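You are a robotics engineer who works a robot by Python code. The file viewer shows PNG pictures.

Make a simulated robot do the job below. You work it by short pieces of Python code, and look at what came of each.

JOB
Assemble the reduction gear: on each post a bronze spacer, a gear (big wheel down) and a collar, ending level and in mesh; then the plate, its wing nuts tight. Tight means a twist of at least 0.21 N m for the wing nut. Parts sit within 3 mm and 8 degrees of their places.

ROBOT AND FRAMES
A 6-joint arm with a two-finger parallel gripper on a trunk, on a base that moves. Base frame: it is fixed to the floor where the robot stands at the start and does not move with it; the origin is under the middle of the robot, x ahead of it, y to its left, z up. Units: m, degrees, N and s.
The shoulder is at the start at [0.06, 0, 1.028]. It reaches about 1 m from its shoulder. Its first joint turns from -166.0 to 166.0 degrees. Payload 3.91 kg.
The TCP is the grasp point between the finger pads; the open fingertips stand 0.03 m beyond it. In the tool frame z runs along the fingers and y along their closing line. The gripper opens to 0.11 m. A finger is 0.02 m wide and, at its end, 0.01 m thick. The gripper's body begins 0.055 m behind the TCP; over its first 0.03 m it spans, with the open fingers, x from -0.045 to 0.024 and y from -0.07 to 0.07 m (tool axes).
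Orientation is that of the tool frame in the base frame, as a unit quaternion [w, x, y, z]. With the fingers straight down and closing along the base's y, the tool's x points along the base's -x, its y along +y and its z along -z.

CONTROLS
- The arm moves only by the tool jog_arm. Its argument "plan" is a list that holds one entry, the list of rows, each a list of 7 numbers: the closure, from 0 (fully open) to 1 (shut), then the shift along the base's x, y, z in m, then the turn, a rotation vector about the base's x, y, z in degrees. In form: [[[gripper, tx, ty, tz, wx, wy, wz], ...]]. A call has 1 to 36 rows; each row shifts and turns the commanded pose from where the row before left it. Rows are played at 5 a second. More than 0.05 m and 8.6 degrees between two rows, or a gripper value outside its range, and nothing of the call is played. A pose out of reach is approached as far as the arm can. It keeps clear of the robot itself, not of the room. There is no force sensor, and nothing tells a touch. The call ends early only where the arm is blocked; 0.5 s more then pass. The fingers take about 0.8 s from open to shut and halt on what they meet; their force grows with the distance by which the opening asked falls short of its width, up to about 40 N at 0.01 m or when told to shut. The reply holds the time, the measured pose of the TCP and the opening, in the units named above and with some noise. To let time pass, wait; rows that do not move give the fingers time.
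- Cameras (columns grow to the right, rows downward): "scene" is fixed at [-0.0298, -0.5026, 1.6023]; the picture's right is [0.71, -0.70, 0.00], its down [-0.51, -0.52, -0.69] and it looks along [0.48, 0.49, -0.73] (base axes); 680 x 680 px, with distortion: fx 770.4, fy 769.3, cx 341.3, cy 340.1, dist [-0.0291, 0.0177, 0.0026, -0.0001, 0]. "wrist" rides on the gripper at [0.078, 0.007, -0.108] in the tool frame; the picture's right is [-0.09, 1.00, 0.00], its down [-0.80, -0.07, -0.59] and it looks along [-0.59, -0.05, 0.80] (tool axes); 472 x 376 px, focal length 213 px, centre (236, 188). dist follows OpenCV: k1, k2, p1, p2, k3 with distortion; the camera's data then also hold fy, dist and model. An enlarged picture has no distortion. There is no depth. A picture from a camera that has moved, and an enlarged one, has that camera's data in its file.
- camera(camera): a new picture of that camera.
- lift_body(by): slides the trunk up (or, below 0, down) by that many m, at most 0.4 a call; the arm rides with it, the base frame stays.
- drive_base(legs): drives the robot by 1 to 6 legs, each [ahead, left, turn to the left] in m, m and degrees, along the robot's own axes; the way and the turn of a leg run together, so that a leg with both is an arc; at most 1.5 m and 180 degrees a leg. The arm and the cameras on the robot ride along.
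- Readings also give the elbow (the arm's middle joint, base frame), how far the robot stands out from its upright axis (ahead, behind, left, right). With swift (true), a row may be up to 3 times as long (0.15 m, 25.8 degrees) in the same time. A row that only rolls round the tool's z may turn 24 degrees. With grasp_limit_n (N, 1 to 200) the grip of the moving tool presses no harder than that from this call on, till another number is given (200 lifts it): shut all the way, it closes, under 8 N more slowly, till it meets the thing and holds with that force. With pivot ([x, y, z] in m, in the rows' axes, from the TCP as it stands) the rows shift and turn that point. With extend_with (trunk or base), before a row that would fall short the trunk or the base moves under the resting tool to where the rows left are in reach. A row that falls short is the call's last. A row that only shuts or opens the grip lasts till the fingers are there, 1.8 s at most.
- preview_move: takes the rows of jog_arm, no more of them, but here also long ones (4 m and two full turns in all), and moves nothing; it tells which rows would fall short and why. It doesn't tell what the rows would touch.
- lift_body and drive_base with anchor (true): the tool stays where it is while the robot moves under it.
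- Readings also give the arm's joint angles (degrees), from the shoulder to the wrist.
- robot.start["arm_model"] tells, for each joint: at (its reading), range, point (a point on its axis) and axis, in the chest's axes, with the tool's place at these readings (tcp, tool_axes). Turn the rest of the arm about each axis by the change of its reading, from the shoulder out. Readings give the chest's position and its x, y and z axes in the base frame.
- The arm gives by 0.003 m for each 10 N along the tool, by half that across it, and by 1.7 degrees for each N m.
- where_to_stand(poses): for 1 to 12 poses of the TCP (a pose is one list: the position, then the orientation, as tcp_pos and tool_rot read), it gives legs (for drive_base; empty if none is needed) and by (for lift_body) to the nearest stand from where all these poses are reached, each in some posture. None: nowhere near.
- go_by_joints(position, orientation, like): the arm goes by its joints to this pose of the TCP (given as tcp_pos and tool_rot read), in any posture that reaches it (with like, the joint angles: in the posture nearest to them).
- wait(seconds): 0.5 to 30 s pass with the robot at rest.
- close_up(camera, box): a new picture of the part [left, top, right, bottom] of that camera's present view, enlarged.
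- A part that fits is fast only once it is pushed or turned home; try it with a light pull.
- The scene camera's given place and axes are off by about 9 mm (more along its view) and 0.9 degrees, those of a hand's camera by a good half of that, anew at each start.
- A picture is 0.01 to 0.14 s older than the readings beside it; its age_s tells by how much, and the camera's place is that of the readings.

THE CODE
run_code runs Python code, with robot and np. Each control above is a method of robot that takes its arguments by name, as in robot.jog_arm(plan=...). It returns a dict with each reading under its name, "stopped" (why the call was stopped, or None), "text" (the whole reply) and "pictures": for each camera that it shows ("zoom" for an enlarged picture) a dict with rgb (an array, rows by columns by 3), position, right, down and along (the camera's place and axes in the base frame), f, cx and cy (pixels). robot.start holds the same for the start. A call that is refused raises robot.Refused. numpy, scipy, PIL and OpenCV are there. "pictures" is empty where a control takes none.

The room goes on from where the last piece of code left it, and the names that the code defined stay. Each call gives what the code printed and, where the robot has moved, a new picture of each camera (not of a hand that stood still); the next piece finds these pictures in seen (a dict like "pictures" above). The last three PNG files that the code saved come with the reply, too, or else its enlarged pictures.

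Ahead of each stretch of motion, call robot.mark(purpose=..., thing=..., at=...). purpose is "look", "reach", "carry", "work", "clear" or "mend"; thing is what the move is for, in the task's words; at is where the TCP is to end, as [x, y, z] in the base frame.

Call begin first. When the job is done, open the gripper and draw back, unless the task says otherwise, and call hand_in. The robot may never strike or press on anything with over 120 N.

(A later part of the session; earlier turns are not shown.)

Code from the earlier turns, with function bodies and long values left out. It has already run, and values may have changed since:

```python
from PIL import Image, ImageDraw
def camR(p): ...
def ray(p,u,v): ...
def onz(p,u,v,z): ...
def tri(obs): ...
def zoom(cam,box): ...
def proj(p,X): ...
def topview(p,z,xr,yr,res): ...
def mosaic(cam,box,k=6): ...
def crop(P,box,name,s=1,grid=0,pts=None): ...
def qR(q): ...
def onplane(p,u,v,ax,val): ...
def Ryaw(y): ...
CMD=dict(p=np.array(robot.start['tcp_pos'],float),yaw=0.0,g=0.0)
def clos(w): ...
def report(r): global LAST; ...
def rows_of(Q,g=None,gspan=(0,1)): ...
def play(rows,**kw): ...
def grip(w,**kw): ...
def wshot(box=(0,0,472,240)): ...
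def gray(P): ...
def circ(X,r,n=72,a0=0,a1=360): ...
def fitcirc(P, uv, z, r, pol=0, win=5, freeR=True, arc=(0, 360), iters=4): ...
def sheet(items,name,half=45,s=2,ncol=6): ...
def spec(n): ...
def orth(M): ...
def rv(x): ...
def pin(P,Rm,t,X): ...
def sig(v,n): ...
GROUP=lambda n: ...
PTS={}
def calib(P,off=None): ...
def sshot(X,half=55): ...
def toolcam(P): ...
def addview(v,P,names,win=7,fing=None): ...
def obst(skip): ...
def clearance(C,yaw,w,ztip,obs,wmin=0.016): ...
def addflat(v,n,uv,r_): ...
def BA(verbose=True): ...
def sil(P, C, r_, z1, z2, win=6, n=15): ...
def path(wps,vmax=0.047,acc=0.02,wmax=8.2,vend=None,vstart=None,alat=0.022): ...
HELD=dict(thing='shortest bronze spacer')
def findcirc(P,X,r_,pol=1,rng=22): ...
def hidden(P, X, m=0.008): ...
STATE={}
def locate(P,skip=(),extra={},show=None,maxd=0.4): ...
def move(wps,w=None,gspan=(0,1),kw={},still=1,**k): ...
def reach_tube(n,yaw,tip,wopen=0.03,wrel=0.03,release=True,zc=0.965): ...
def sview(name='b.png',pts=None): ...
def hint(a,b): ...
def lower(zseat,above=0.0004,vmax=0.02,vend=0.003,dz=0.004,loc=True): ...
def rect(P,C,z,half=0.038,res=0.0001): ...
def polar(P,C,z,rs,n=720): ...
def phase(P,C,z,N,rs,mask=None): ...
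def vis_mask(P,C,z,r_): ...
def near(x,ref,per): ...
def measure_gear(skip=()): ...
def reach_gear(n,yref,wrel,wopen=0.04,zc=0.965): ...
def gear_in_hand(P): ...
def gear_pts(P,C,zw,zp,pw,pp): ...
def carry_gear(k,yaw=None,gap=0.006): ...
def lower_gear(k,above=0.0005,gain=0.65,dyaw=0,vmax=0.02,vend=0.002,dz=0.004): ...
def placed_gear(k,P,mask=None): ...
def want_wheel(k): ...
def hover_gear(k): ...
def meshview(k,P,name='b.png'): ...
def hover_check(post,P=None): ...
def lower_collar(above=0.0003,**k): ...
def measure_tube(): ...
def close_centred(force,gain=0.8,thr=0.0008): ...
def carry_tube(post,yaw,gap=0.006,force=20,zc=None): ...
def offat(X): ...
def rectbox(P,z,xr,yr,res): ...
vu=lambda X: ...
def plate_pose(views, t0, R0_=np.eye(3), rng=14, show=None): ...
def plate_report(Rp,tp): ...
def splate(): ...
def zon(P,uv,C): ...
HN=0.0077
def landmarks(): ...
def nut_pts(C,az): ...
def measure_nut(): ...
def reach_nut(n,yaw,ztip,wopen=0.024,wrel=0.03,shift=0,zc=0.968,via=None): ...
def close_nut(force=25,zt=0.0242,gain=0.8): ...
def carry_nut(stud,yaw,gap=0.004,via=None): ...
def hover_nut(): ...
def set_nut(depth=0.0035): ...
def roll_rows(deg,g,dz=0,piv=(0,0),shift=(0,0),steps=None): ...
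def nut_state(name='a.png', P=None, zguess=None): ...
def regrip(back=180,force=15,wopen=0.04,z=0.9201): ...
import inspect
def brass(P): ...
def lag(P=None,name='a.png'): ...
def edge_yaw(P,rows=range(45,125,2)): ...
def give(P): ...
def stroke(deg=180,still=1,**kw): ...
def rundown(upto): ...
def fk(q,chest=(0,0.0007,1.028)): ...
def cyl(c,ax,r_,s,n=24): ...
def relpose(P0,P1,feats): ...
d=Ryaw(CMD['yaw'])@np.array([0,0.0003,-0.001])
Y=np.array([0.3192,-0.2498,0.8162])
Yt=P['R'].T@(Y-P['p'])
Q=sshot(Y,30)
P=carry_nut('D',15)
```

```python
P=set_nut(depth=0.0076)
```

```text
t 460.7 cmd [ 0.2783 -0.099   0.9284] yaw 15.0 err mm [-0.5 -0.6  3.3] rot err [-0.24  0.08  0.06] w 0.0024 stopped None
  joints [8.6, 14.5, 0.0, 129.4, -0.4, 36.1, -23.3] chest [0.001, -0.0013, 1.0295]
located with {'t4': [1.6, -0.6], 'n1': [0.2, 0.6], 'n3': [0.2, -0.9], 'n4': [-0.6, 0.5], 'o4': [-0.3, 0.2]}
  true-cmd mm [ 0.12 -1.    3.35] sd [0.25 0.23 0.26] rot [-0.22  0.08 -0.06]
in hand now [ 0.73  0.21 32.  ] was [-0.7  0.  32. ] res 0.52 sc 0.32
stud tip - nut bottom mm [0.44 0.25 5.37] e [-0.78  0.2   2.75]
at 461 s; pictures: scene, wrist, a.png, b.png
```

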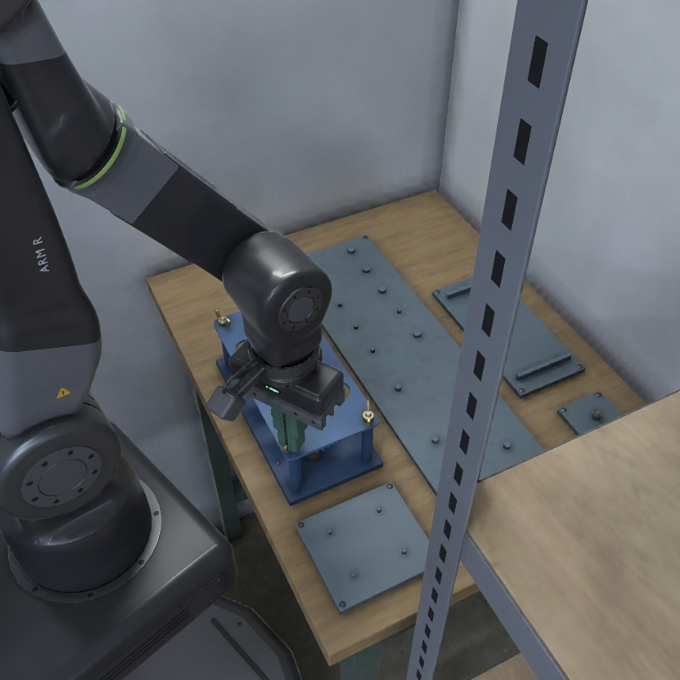

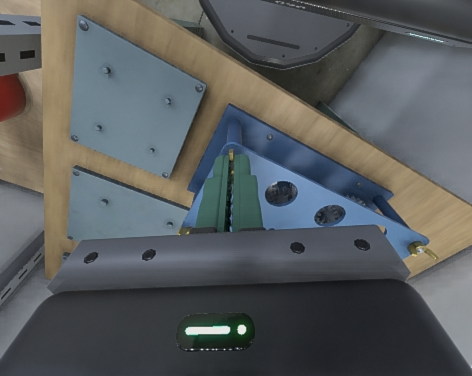

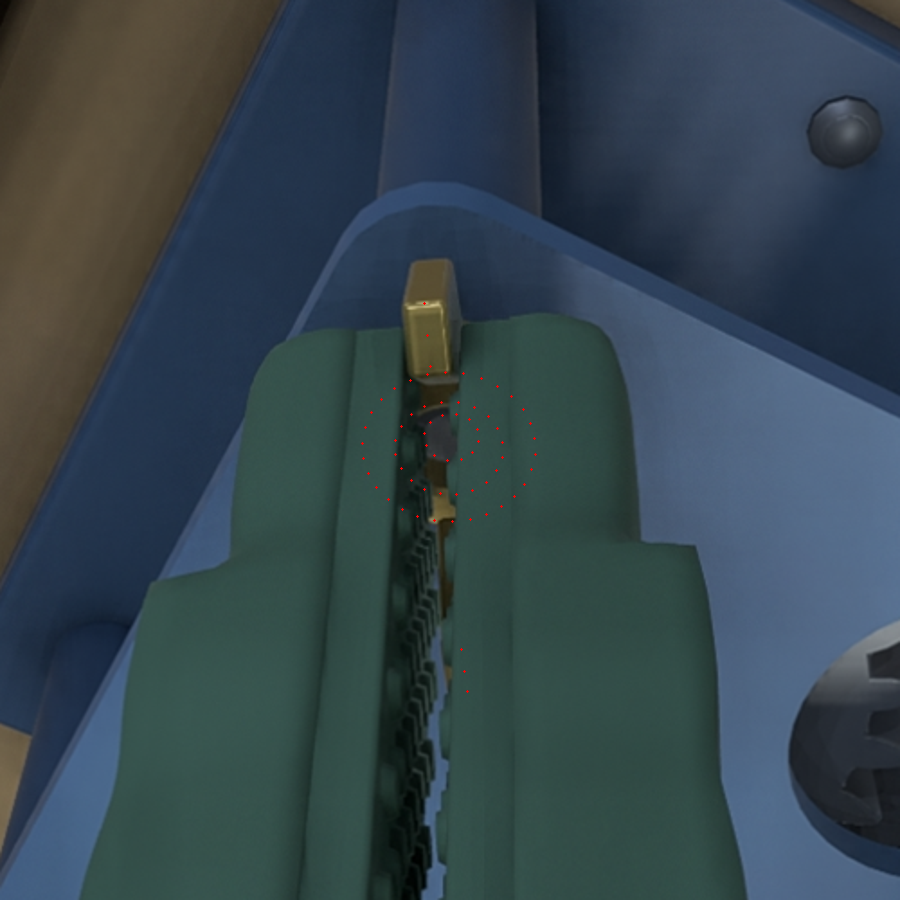

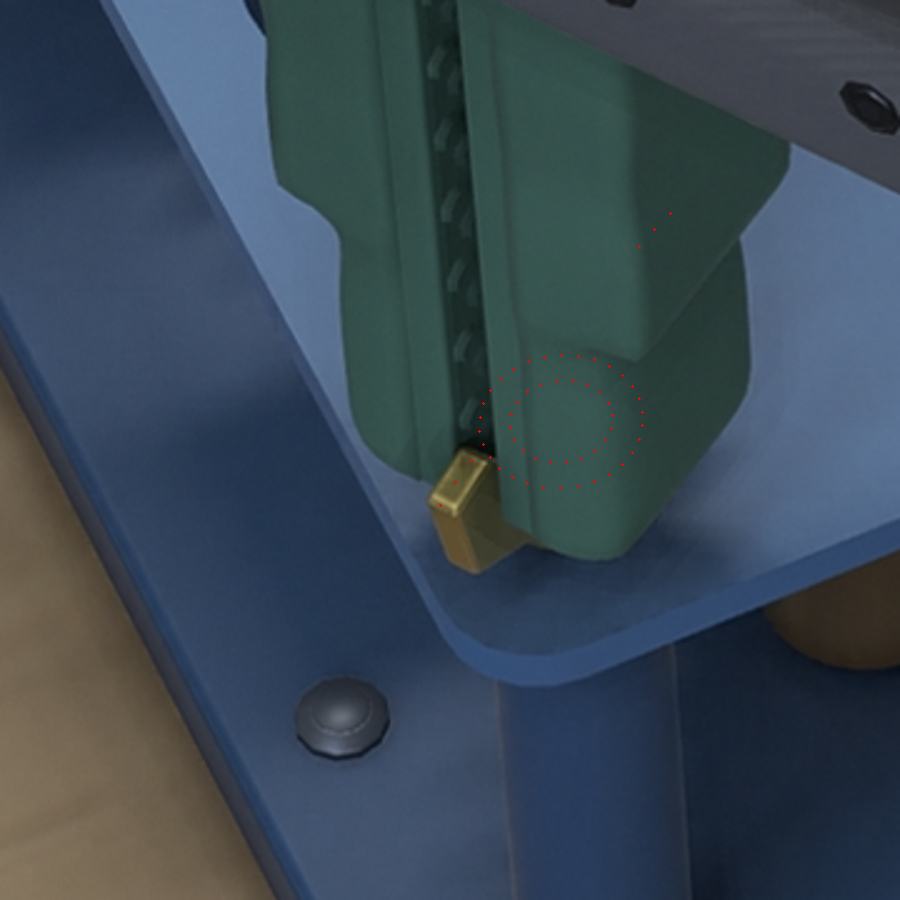

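```python
rows=roll_rows(-180,1.0,dz=-0.0005,piv=(HELD['tool'][0],0))+[[1.0,0,0,0,0,0,0]]
pv_=robot.preview_move(plan=[rows]);print(pv_['text'])
sh=np.array([0.06,0,1.028]);print('camera to shoulder axis, min',np.hypot(*(PTS['D'][:2]-sh[:2]))-0.105)
if 'short' not in pv_['text'].lower() or 'no row' in pv_['text'].lower():
    robot.mark(purpose='work',thing='wing nut',at=[0.2795,-0.0997,0.9202])
    play(rows);HELD['turned']=180
    P=locate(calib(wshot((0,0,472,245))),skip=['D']);Tw=P['p']+P['R']@HELD['tool'];print('hub top by hand',Tw)
    crop(P,[1150,750,1650,1250],'a.png',s=1.8,pts=proj(P,nut_pts(Tw,CMD['yaw'])))
```

```text
every row is in reach
camera to shoulder axis, min 0.13606963513776382
t 462.9 cmd [ 0.2796 -0.0986  0.9279] yaw -165.0 err mm [ 1.  -1.   3.1] rot err [-0.2  -0.26  0.06] w 0.0024 stopped None
  joints [8.4, 14.7, 0.0, 129.4, -0.4, 35.7, 156.8] chest [0.0013, -0.0013, 1.0295]
located with {'t4': [-3.9, 0.5], 'n1': [2.0, -3.5], 'n2': [0.7, -0.8], 'n3': [1.5, -0.3], 'o3': [-0.4, 0.4], 'o4': [-0.1, 0.3]}
  true-cmd mm [ 0.65 -0.92  3.27] sd [0.15 0.22 0.25] rot [-0.09 -0.22  0.83]
hub top by hand [ 0.2797 -0.0998  0.8992]
at 463 s; pictures: scene, wrist, a.png
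```

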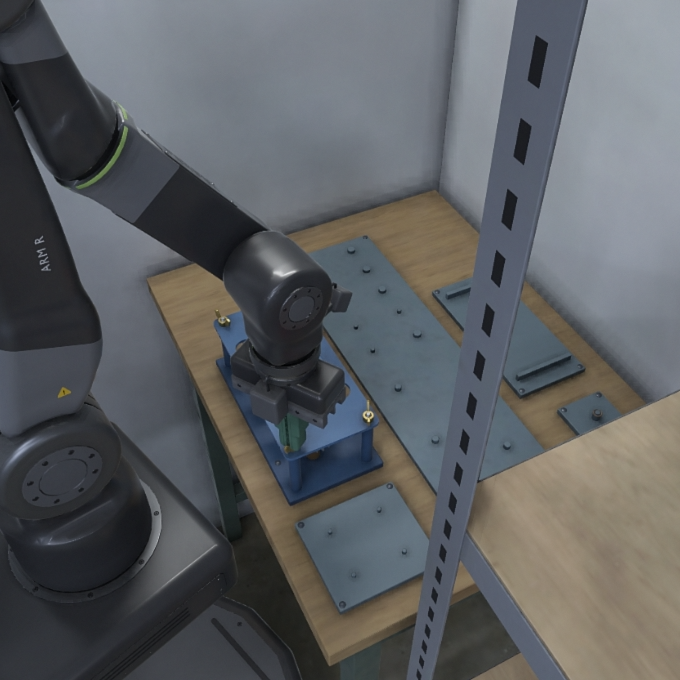

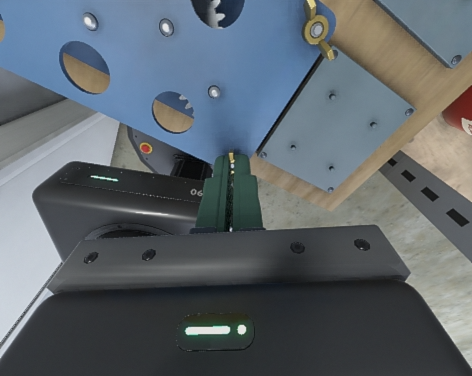

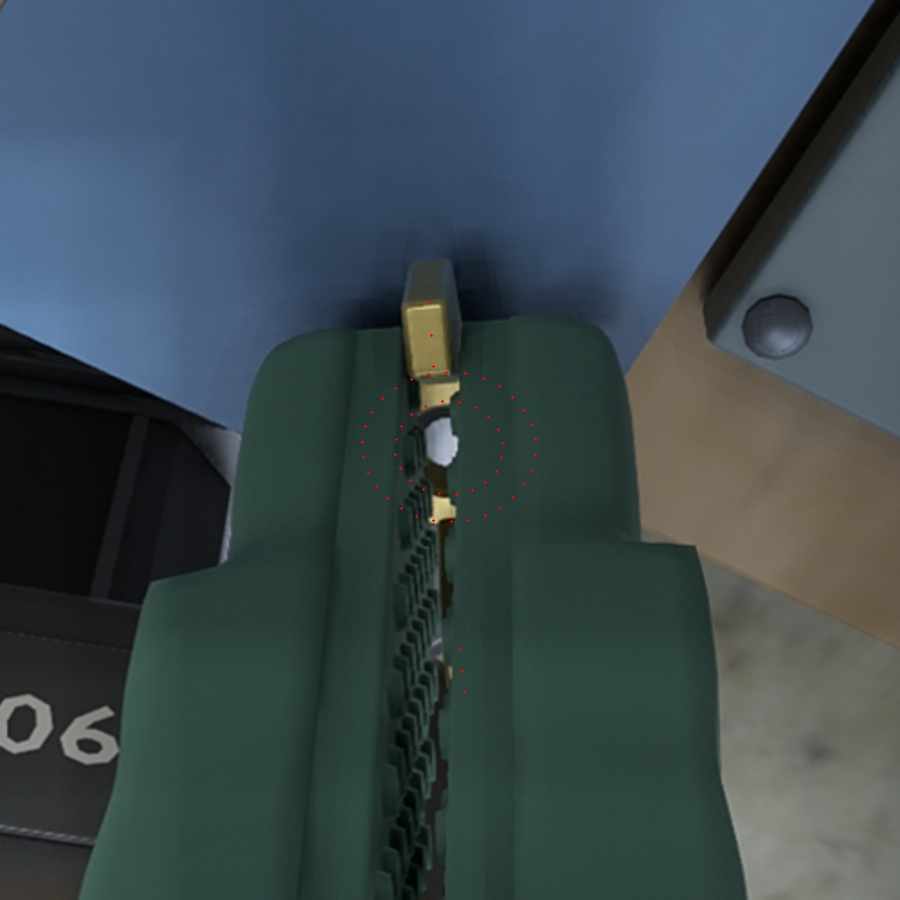

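```python
regrip();stroke();HELD['gap']=0.0028;nut_state('a.png');print('turned',HELD['turned'])
if abs(HELD['gap']-0.0028)<0.0003: rundown(1260)
```

```text
t 468.5 cmd [ 0.2786 -0.0985  0.9201] yaw 15.0 err mm [ 0.9 -1.7 -0.5] rot err [ 0.14 -0.21 -0.05] w 0.0118 stopped None
  joints [8.9, 16.8, 0.0, 130.0, 0.3, 33.0, -24.1] chest [0.0009, 0.0006, 1.0279]
t 470.7 cmd [ 0.2786 -0.0985  0.9196] yaw -165.0 err mm [ 1.  -0.6  0.7] rot err [-0.23 -0.03 -0.05] w 0.0118 stopped None
  joints [8.3, 17.0, 0.0, 130.2, -0.6, 32.7, 157.1] chest [0.0008, 0.0003, 1.0279]
nut gap over plate 2.80 mm; wings lag the hand by 1.5 deg (sc 3.9); stud in tool [-0.42 -0.06] fits 0.00/1.00 0.01/1.00 w 0.0118
turned 360
t 476.1 cmd [ 0.2786 -0.0985  0.9201] yaw 15.0 err mm [ 0.6 -2.   0.4] rot err [-0.1  -0.13  0.17] w 0.0119 stopped None
  joints [8.7, 16.7, 0.0, 130.1, 0.0, 33.1, -23.6] chest [0.001, 0.0006, 1.0279]
t 478.3 cmd [ 0.2786 -0.0985  0.9196] yaw -165.0 err mm [ 0.7 -1.4  0.5] rot err [-0.1  -0.13 -0.18] w 0.0118 stopped None
  joints [8.5, 16.8, 0.0, 130.2, -0.3, 32.8, 156.9] chest [0.0008, 0.0006, 1.0279]
nut gap over plate 2.30 mm; wings lag the hand by 1.8 deg (sc 3.8); stud in tool [ 0.07 -0.02] fits 0.01/1.00 0.00/1.00 w 0.0118
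turned 540
t 483.6 cmd [ 0.2786 -0.0985  0.9201] yaw 15.0 err mm [ 0.9 -1.4  0.1] rot err [ 0.01 -0.11 -0.18] w 0.0118 stopped None
  joints [8.7, 16.8, 0.0, 130.1, 0.1, 33.0, -23.6] chest [0.0009, 0.0005, 1.0279]
t 485.8 cmd [ 0.2786 -0.0985  0.9196] yaw -165.0 err mm [ 0.5 -1.4  0.1] rot err [-0.26  0.2  -0.05] w 0.0118 stopped None
  joints [8.3, 17.0, 0.0, 130.2, -0.6, 32.9, 157.3] chest [0.0008, 0.0003, 1.0279]
nut gap over plate 1.79 mm; wings lag the hand by 2.0 deg (sc 3.8); stud in tool [ 0.04 -0.04] fits 0.00/1.00 0.01/1.00 w 0.0118
turned 720
t 491.1 cmd [ 0.2786 -0.0985  0.9201] yaw 15.0 err mm [ 0.6 -1.5 -0.4] rot err [ 0.03 -0.23 -0.3 ] w 0.0119 stopped None
  joints [8.7, 16.9, 0.0, 130.1, 0.0, 32.9, -23.5] chest [0.001, 0.0006, 1.0278]
t 493.3 cmd [ 0.2786 -0.0985  0.9196] yaw -165.0 err mm [ 1.1 -1.7 -0.6] rot err [-0.26  0.2  -0.18] w 0.0118 stopped None
  joints [8.4, 17.1, 0.0, 130.2, -0.5, 32.8, 157.2] chest [0.0007, 0.0003, 1.0279]
nut gap over plate 1.29 mm; wings lag the hand by 2.2 deg (sc 3.8); stud in tool [-0.52 -0.08] fits 0.00/1.00 0.00/1.00 w 0.0118
turned 900
t 498.8 cmd [ 0.2786 -0.0985  0.9201] yaw 15.0 err mm [ 1.  -1.1 -0.7] rot err [-0.04  0.34 -0.07] w 0.0118 stopped None
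  joints [8.5, 17.0, 0.0, 130.0, -0.3, 33.2, -23.1] chest [0.0007, 0.0003, 1.0279]
t 501.1 cmd [ 0.2786 -0.0985  0.9196] yaw -165.0 err mm [ 1.  -1.  -0.7] rot err [ 0.01 -0.11 -0.18] w 0.0118 stopped None
  joints [8.6, 17.0, 0.0, 130.2, -0.2, 32.6, 156.7] chest [0.001, 0.0006, 1.0279]
nut gap over plate 0.78 mm; wings lag the hand by 2.2 deg (sc 3.8); stud in tool [-0.53 -0.09] fits 0.01/1.00 0.01/1.00 w 0.0118
turned 1080
t 506.5 cmd [ 0.2786 -0.0985  0.9201] yaw 15.0 err mm [ 1.1 -0.9 -0.8] rot err [-0.18 -0.37 -0.05] w 0.0119 stopped None
  joints [8.5, 16.9, 0.0, 130.3, -0.4, 32.6, -23.1] chest [0.0009, 0.0006, 1.0279]
t 508.8 cmd [ 0.2786 -0.0985  0.9196] yaw -165.0 err mm [ 0.7 -1.6 -0.3] rot err [-0.16  0.33 -0.3 ] w 0.0118 stopped None
  joints [8.7, 17.1, 0.0, 130.1, -0.3, 32.9, 156.9] chest [0.0008, 0.0009, 1.0279]
nut gap over plate 0.26 mm; wings lag the hand by 2.2 deg (sc 3.8); stud in tool [-0.35 -0.11] fits 0.01/1.00 0.02/1.00 w 0.0118
turned 1260
at 509 s; pictures: scene, wrist, a.png
```

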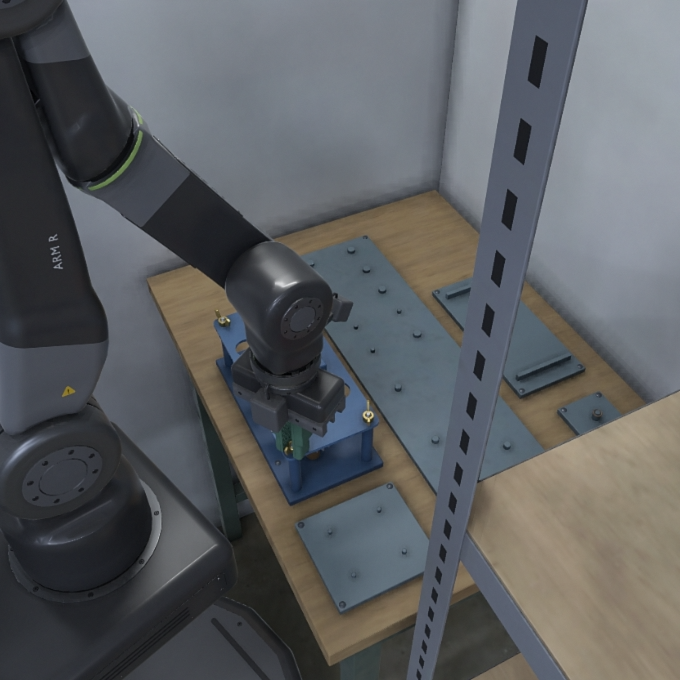

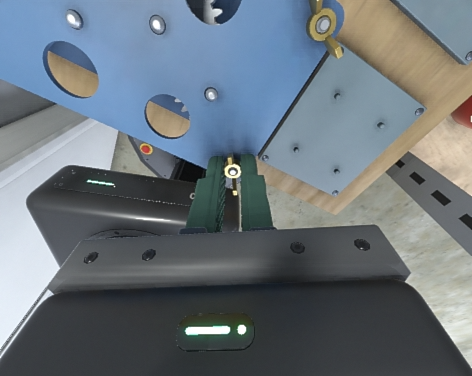

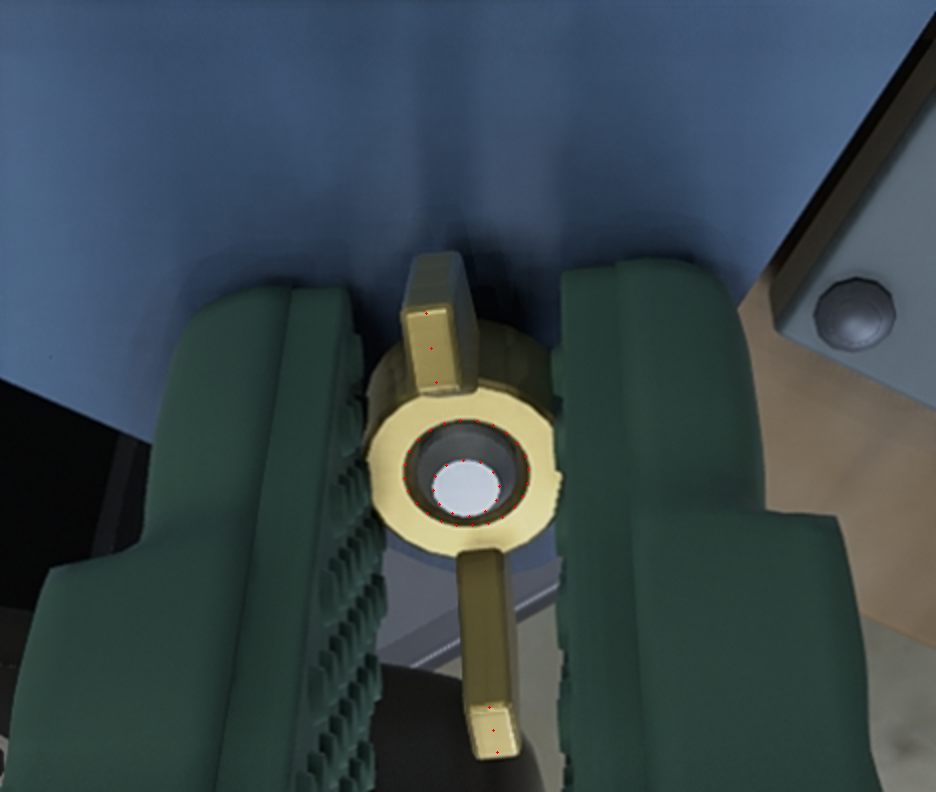

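```python
regrip();stroke();HELD['gap']=-0.0001;nut_state('b.png');print('turned',HELD['turned'])
if 0<HELD['rel']<20:
    regrip(back=176,force=12)
    stroke(182);P=lag();print('turned',HELD['turned']);HELD['gap']=-0.0003;nut_state(None,P)
    PD0=locate(calib(wshot((0,0,472,245))),skip=['D']);give(PD0)
```

```text
t 514.1 cmd [ 0.2786 -0.0985  0.9201] yaw 15.0 err mm [ 0.5 -0.8 -0.9] rot err [-0.1  -0.13  0.06] w 0.0119 stopped None
  joints [8.6, 16.8, 0.0, 130.2, -0.3, 32.8, -23.3] chest [0.0009, 0.0006, 1.0279]
t 516.3 cmd [ 0.2786 -0.0985  0.9196] yaw -165.0 err mm [ 0.8 -0.8 -0.8] rot err [ 0.    0.   -0.07] w 0.0118 stopped None
  joints [8.7, 17.0, 0.0, 130.1, -0.1, 32.8, 156.5] chest [0.001, 0.0006, 1.0279]
nut gap over plate -0.18 mm; wings lag the hand by 3.2 deg (sc 3.8); stud in tool [-0.53 -0.09] fits 0.00/1.00 0.01/1.00 w 0.0118
turned 1440
t 521.7 cmd [ 0.2786 -0.0985  0.9201] yaw 11.0 err mm [ 0.9 -0.6 -0.6] rot err [-0.24  0.09  0.02] w 0.0118 stopped None
  joints [8.3, 16.9, 0.0, 130.2, -0.6, 33.0, -18.8] chest [0.0007, 0.0003, 1.0279]
t 524.3 cmd [ 0.2786 -0.0985  0.9196] yaw -171.0 err mm [ 0.9 -0.5 -0.4] rot err [-0.11 -0.12  0.29] w 0.0132 stopped None
  joints [8.5, 16.9, 0.0, 130.2, -0.2, 32.8, 162.4] chest [0.0009, 0.0005, 1.0279]
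wings lag 29.8 (sc 1.02) w 0.0132
turned 1622
nut gap over plate -0.31 mm; wings lag the hand by 29.5 deg (sc 2.9); stud in tool [-0.38  0.12] fits 0.01/1.00 0.00/1.00 w 0.0132
located with {'n3': [0.4, -0.1], 'n4': [-0.3, -0.0], 'o3': [-0.4, -0.3], 'o4': [0.5, 0.5]}
  true-cmd mm [ 0.81 -1.1   0.2 ] sd [0.13 0.19 0.21] rot [-0.06 -0.06  0.41]
reading-cmd [-0.09 -0.06  0.42] true-cmd [-0.06 -0.06  0.41]
at 524 s; pictures: scene, wrist, b.png, a.png
```

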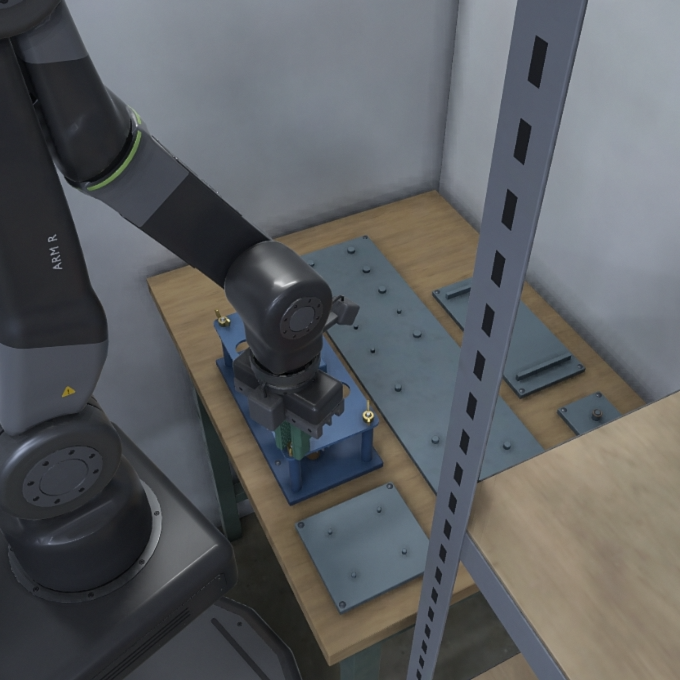

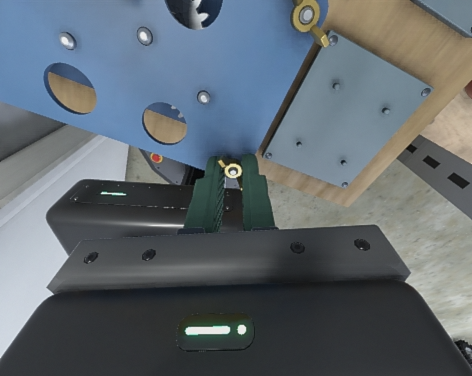

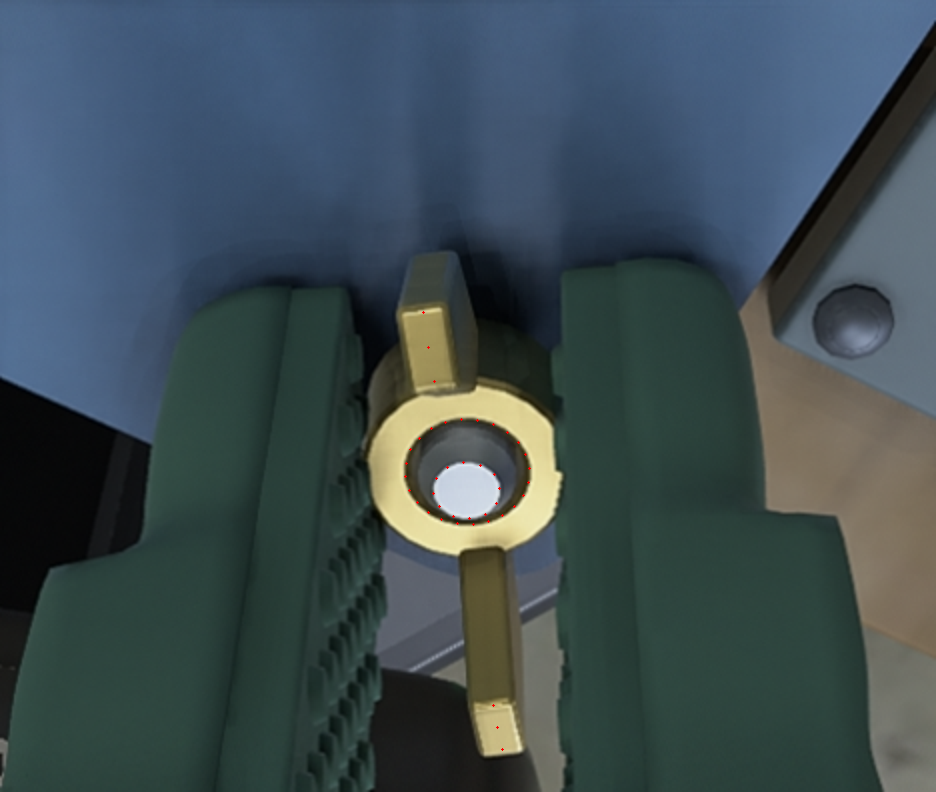

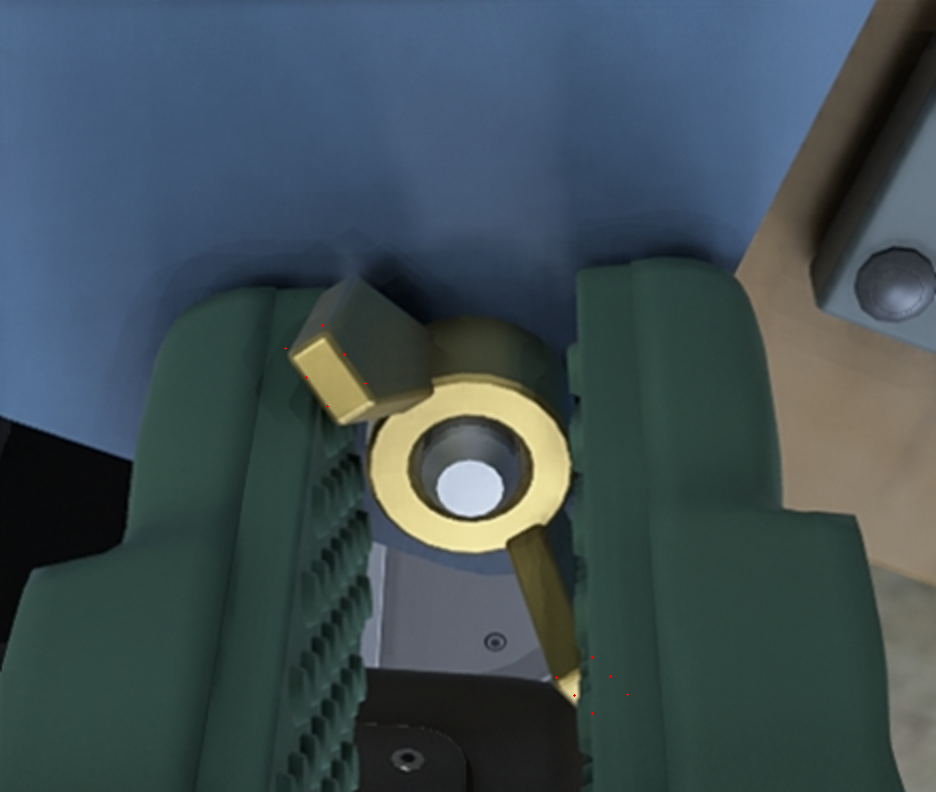

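```python
END=np.array([0.32,0.06,1.06])
robot.mark(purpose='clear',thing='wing nut',at=END.tolist())
grip(0.036)
PD1=locate(calib(wshot((0,0,472,245))),skip=['D']);give(PD1)
HELD['gap']=-0.0003;nut_state(None)
STATE['nuts']=['A','B','C','D']
p0=CMD['p'].copy()
move([((p0[0],p0[1],1.0),CMD['yaw'],(0.045,0.06)),(END,-125)],w=0.11,gspan=(0.25,0.9),vend=0.005)
SF=splate();crop(SF,[0,0,*SF['rgb'].shape[1::-1]],'a.png',s=0.9)
WF=calib(wshot((0,0,472,245)));crop(WF,[0,0,*WF['rgb'].shape[1::-1]],'b.png',s=0.5)
```

```text
t 524.9 cmd [ 0.2786 -0.0985  0.9196] yaw -171.0 err mm [-0.8 -0.3  0.4] rot err [ 0.01 -0.11 -0.28] w 0.0365 stopped None
  joints [8.5, 16.9, 0.0, 130.3, -0.2, 32.7, 162.9] chest [0.0008, 0.0008, 1.0279]
located with {'n3': [0.5, -0.4], 'n4': [-0.8, -0.6], 'o3': [-0.3, -0.2], 'o4': [0.4, 0.3]}
  true-cmd mm [-0.04 -0.43 -0.09] sd [0.14 0.2  0.22] rot [-0.06 -0.09 -0.23]
reading-cmd [-0.15 -0.07 -0.28] true-cmd [-0.06 -0.09 -0.23]
nut gap over plate -0.35 mm; wings lag the hand by 29.8 deg (sc 3.7); stud in tool [0.11 0.9 ] fits 0.02/1.00 0.01/1.00 w 0.0365
t 527.8 cmd [0.32 0.06 1.06] yaw -125.0 err mm [ 0.9  0.3 -1.1] rot err [-0.21  0.15 -0.38] w 0.1097 stopped None
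  joints [-27.1, 0.3, 0.0, 114.0, -0.1, 65.8, 152.5] chest [-0.0004, -0.0003, 1.0274]
at 528 s; pictures: scene, wrist, a.png, b.png
```

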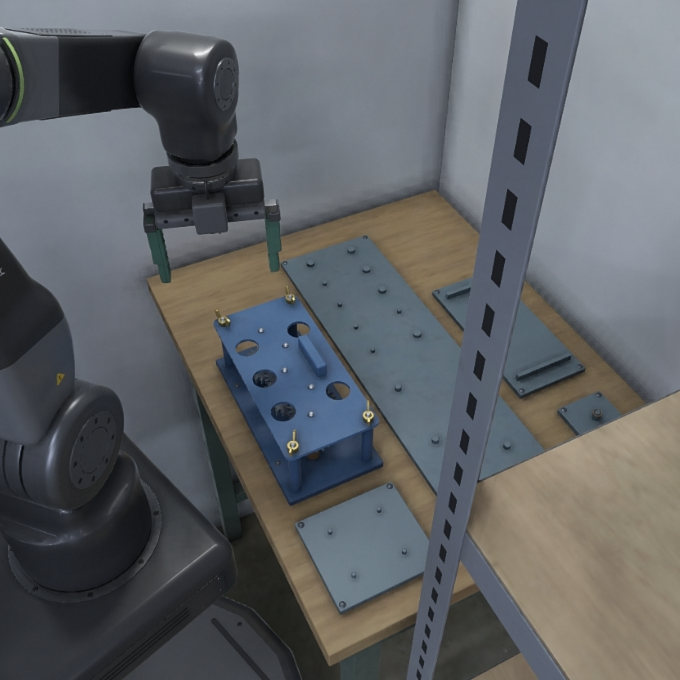

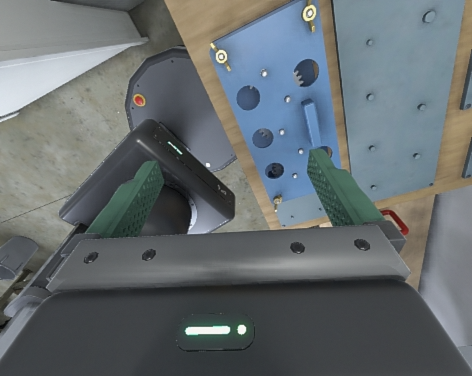

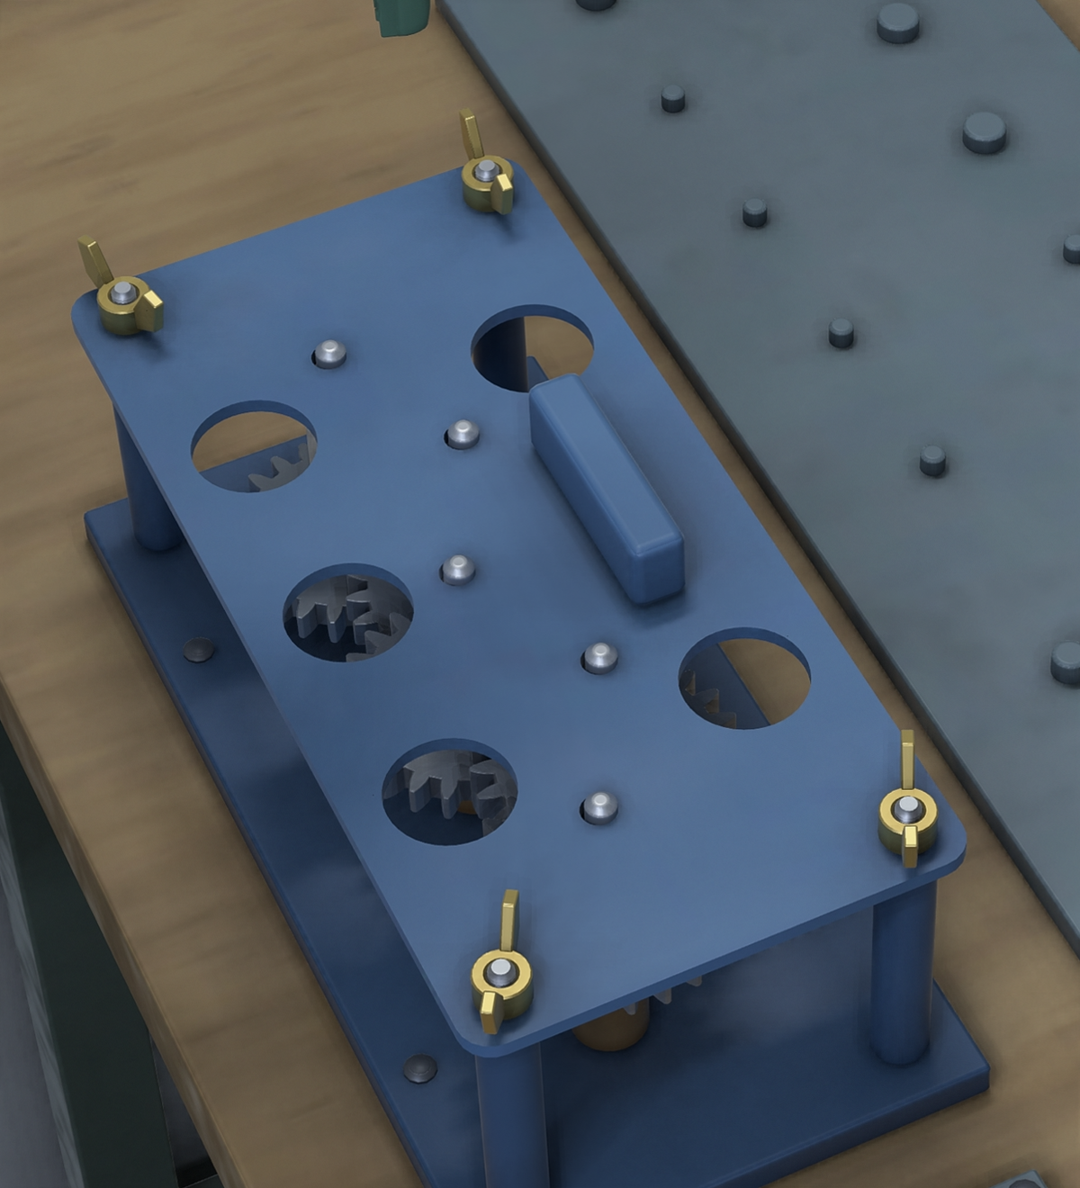

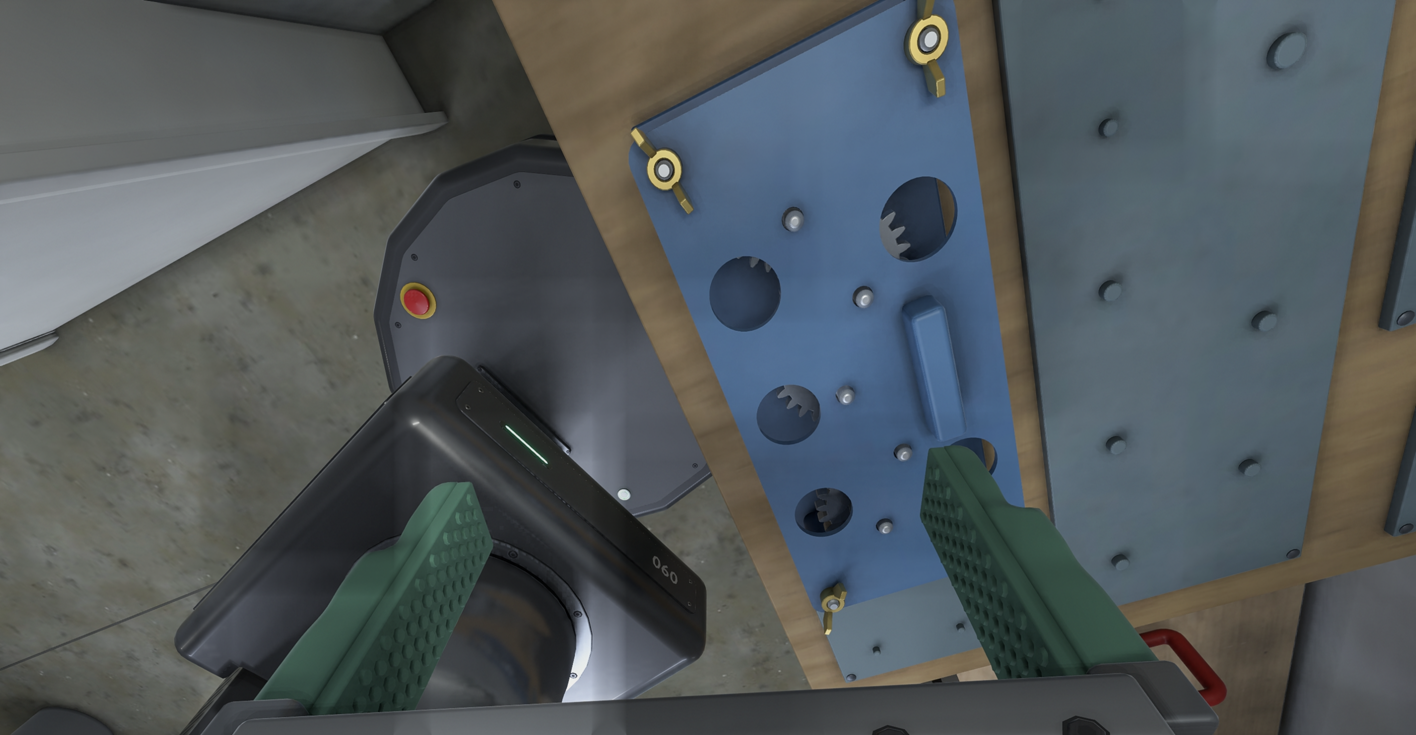

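```python
az={'A':87,'B':68.5,'C':46,'D':39}
pts=np.concatenate([nut_pts(np.r_[PTS[s][:2],0.8878+HN-0.0003],az[s]) for s in 'ABCD'])
tiles=[]
for s in 'ABCD':
    Q=sshot(PTS[s],25);crop(Q,[0,0,300,300],'t.png',s=1.4,pts=proj(Q,nut_pts(np.r_[PTS[s][:2],0.8878+HN-0.0003],az[s])));tiles.append(np.asarray(Image.open('t.png').convert('RGB')))
Image.fromarray(np.concatenate(tiles,1)).save('a.png')
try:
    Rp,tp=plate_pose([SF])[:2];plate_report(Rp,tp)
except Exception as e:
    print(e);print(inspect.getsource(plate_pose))
```

```text
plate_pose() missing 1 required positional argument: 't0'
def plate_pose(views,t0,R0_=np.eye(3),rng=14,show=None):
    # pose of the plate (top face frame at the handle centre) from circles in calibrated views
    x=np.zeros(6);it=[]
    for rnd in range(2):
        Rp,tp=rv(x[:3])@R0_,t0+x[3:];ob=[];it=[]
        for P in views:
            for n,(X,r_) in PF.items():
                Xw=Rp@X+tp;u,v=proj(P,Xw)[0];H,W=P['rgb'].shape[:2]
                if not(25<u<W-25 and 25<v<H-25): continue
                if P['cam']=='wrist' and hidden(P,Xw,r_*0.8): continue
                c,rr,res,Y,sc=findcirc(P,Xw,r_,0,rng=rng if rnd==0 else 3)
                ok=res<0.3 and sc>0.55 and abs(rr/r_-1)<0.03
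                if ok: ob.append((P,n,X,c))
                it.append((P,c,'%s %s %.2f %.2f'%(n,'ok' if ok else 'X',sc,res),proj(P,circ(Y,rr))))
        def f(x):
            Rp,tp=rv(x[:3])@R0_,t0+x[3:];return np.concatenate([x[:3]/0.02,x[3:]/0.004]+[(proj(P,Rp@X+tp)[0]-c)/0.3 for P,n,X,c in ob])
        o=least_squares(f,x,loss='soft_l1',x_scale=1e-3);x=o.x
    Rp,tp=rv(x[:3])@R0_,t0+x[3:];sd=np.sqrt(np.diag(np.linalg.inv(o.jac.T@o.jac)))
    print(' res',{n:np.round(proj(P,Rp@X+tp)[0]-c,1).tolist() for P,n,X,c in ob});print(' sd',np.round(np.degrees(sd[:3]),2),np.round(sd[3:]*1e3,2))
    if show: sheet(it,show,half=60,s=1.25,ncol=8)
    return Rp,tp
at 528 s; pictures: t.png, a.png
```

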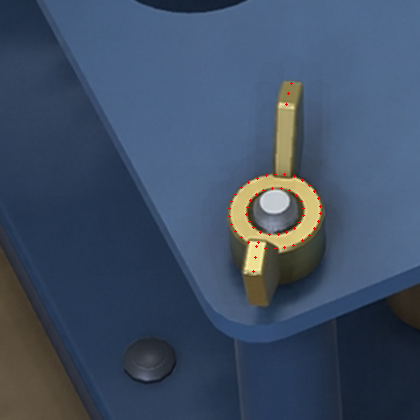

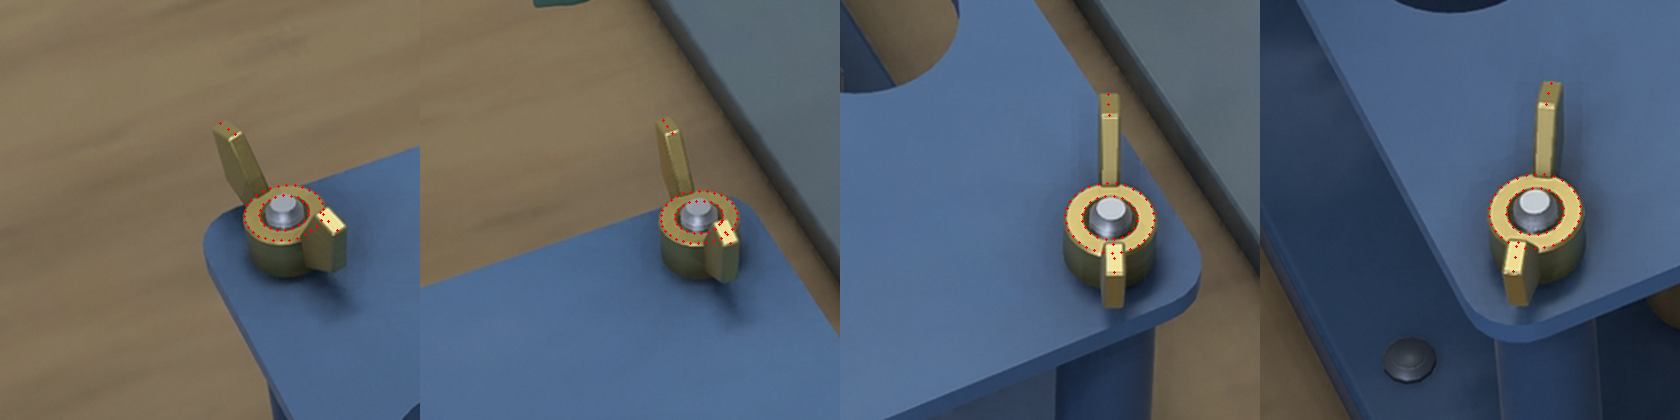

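Request:
hand_in()

```text
Handed in.
```

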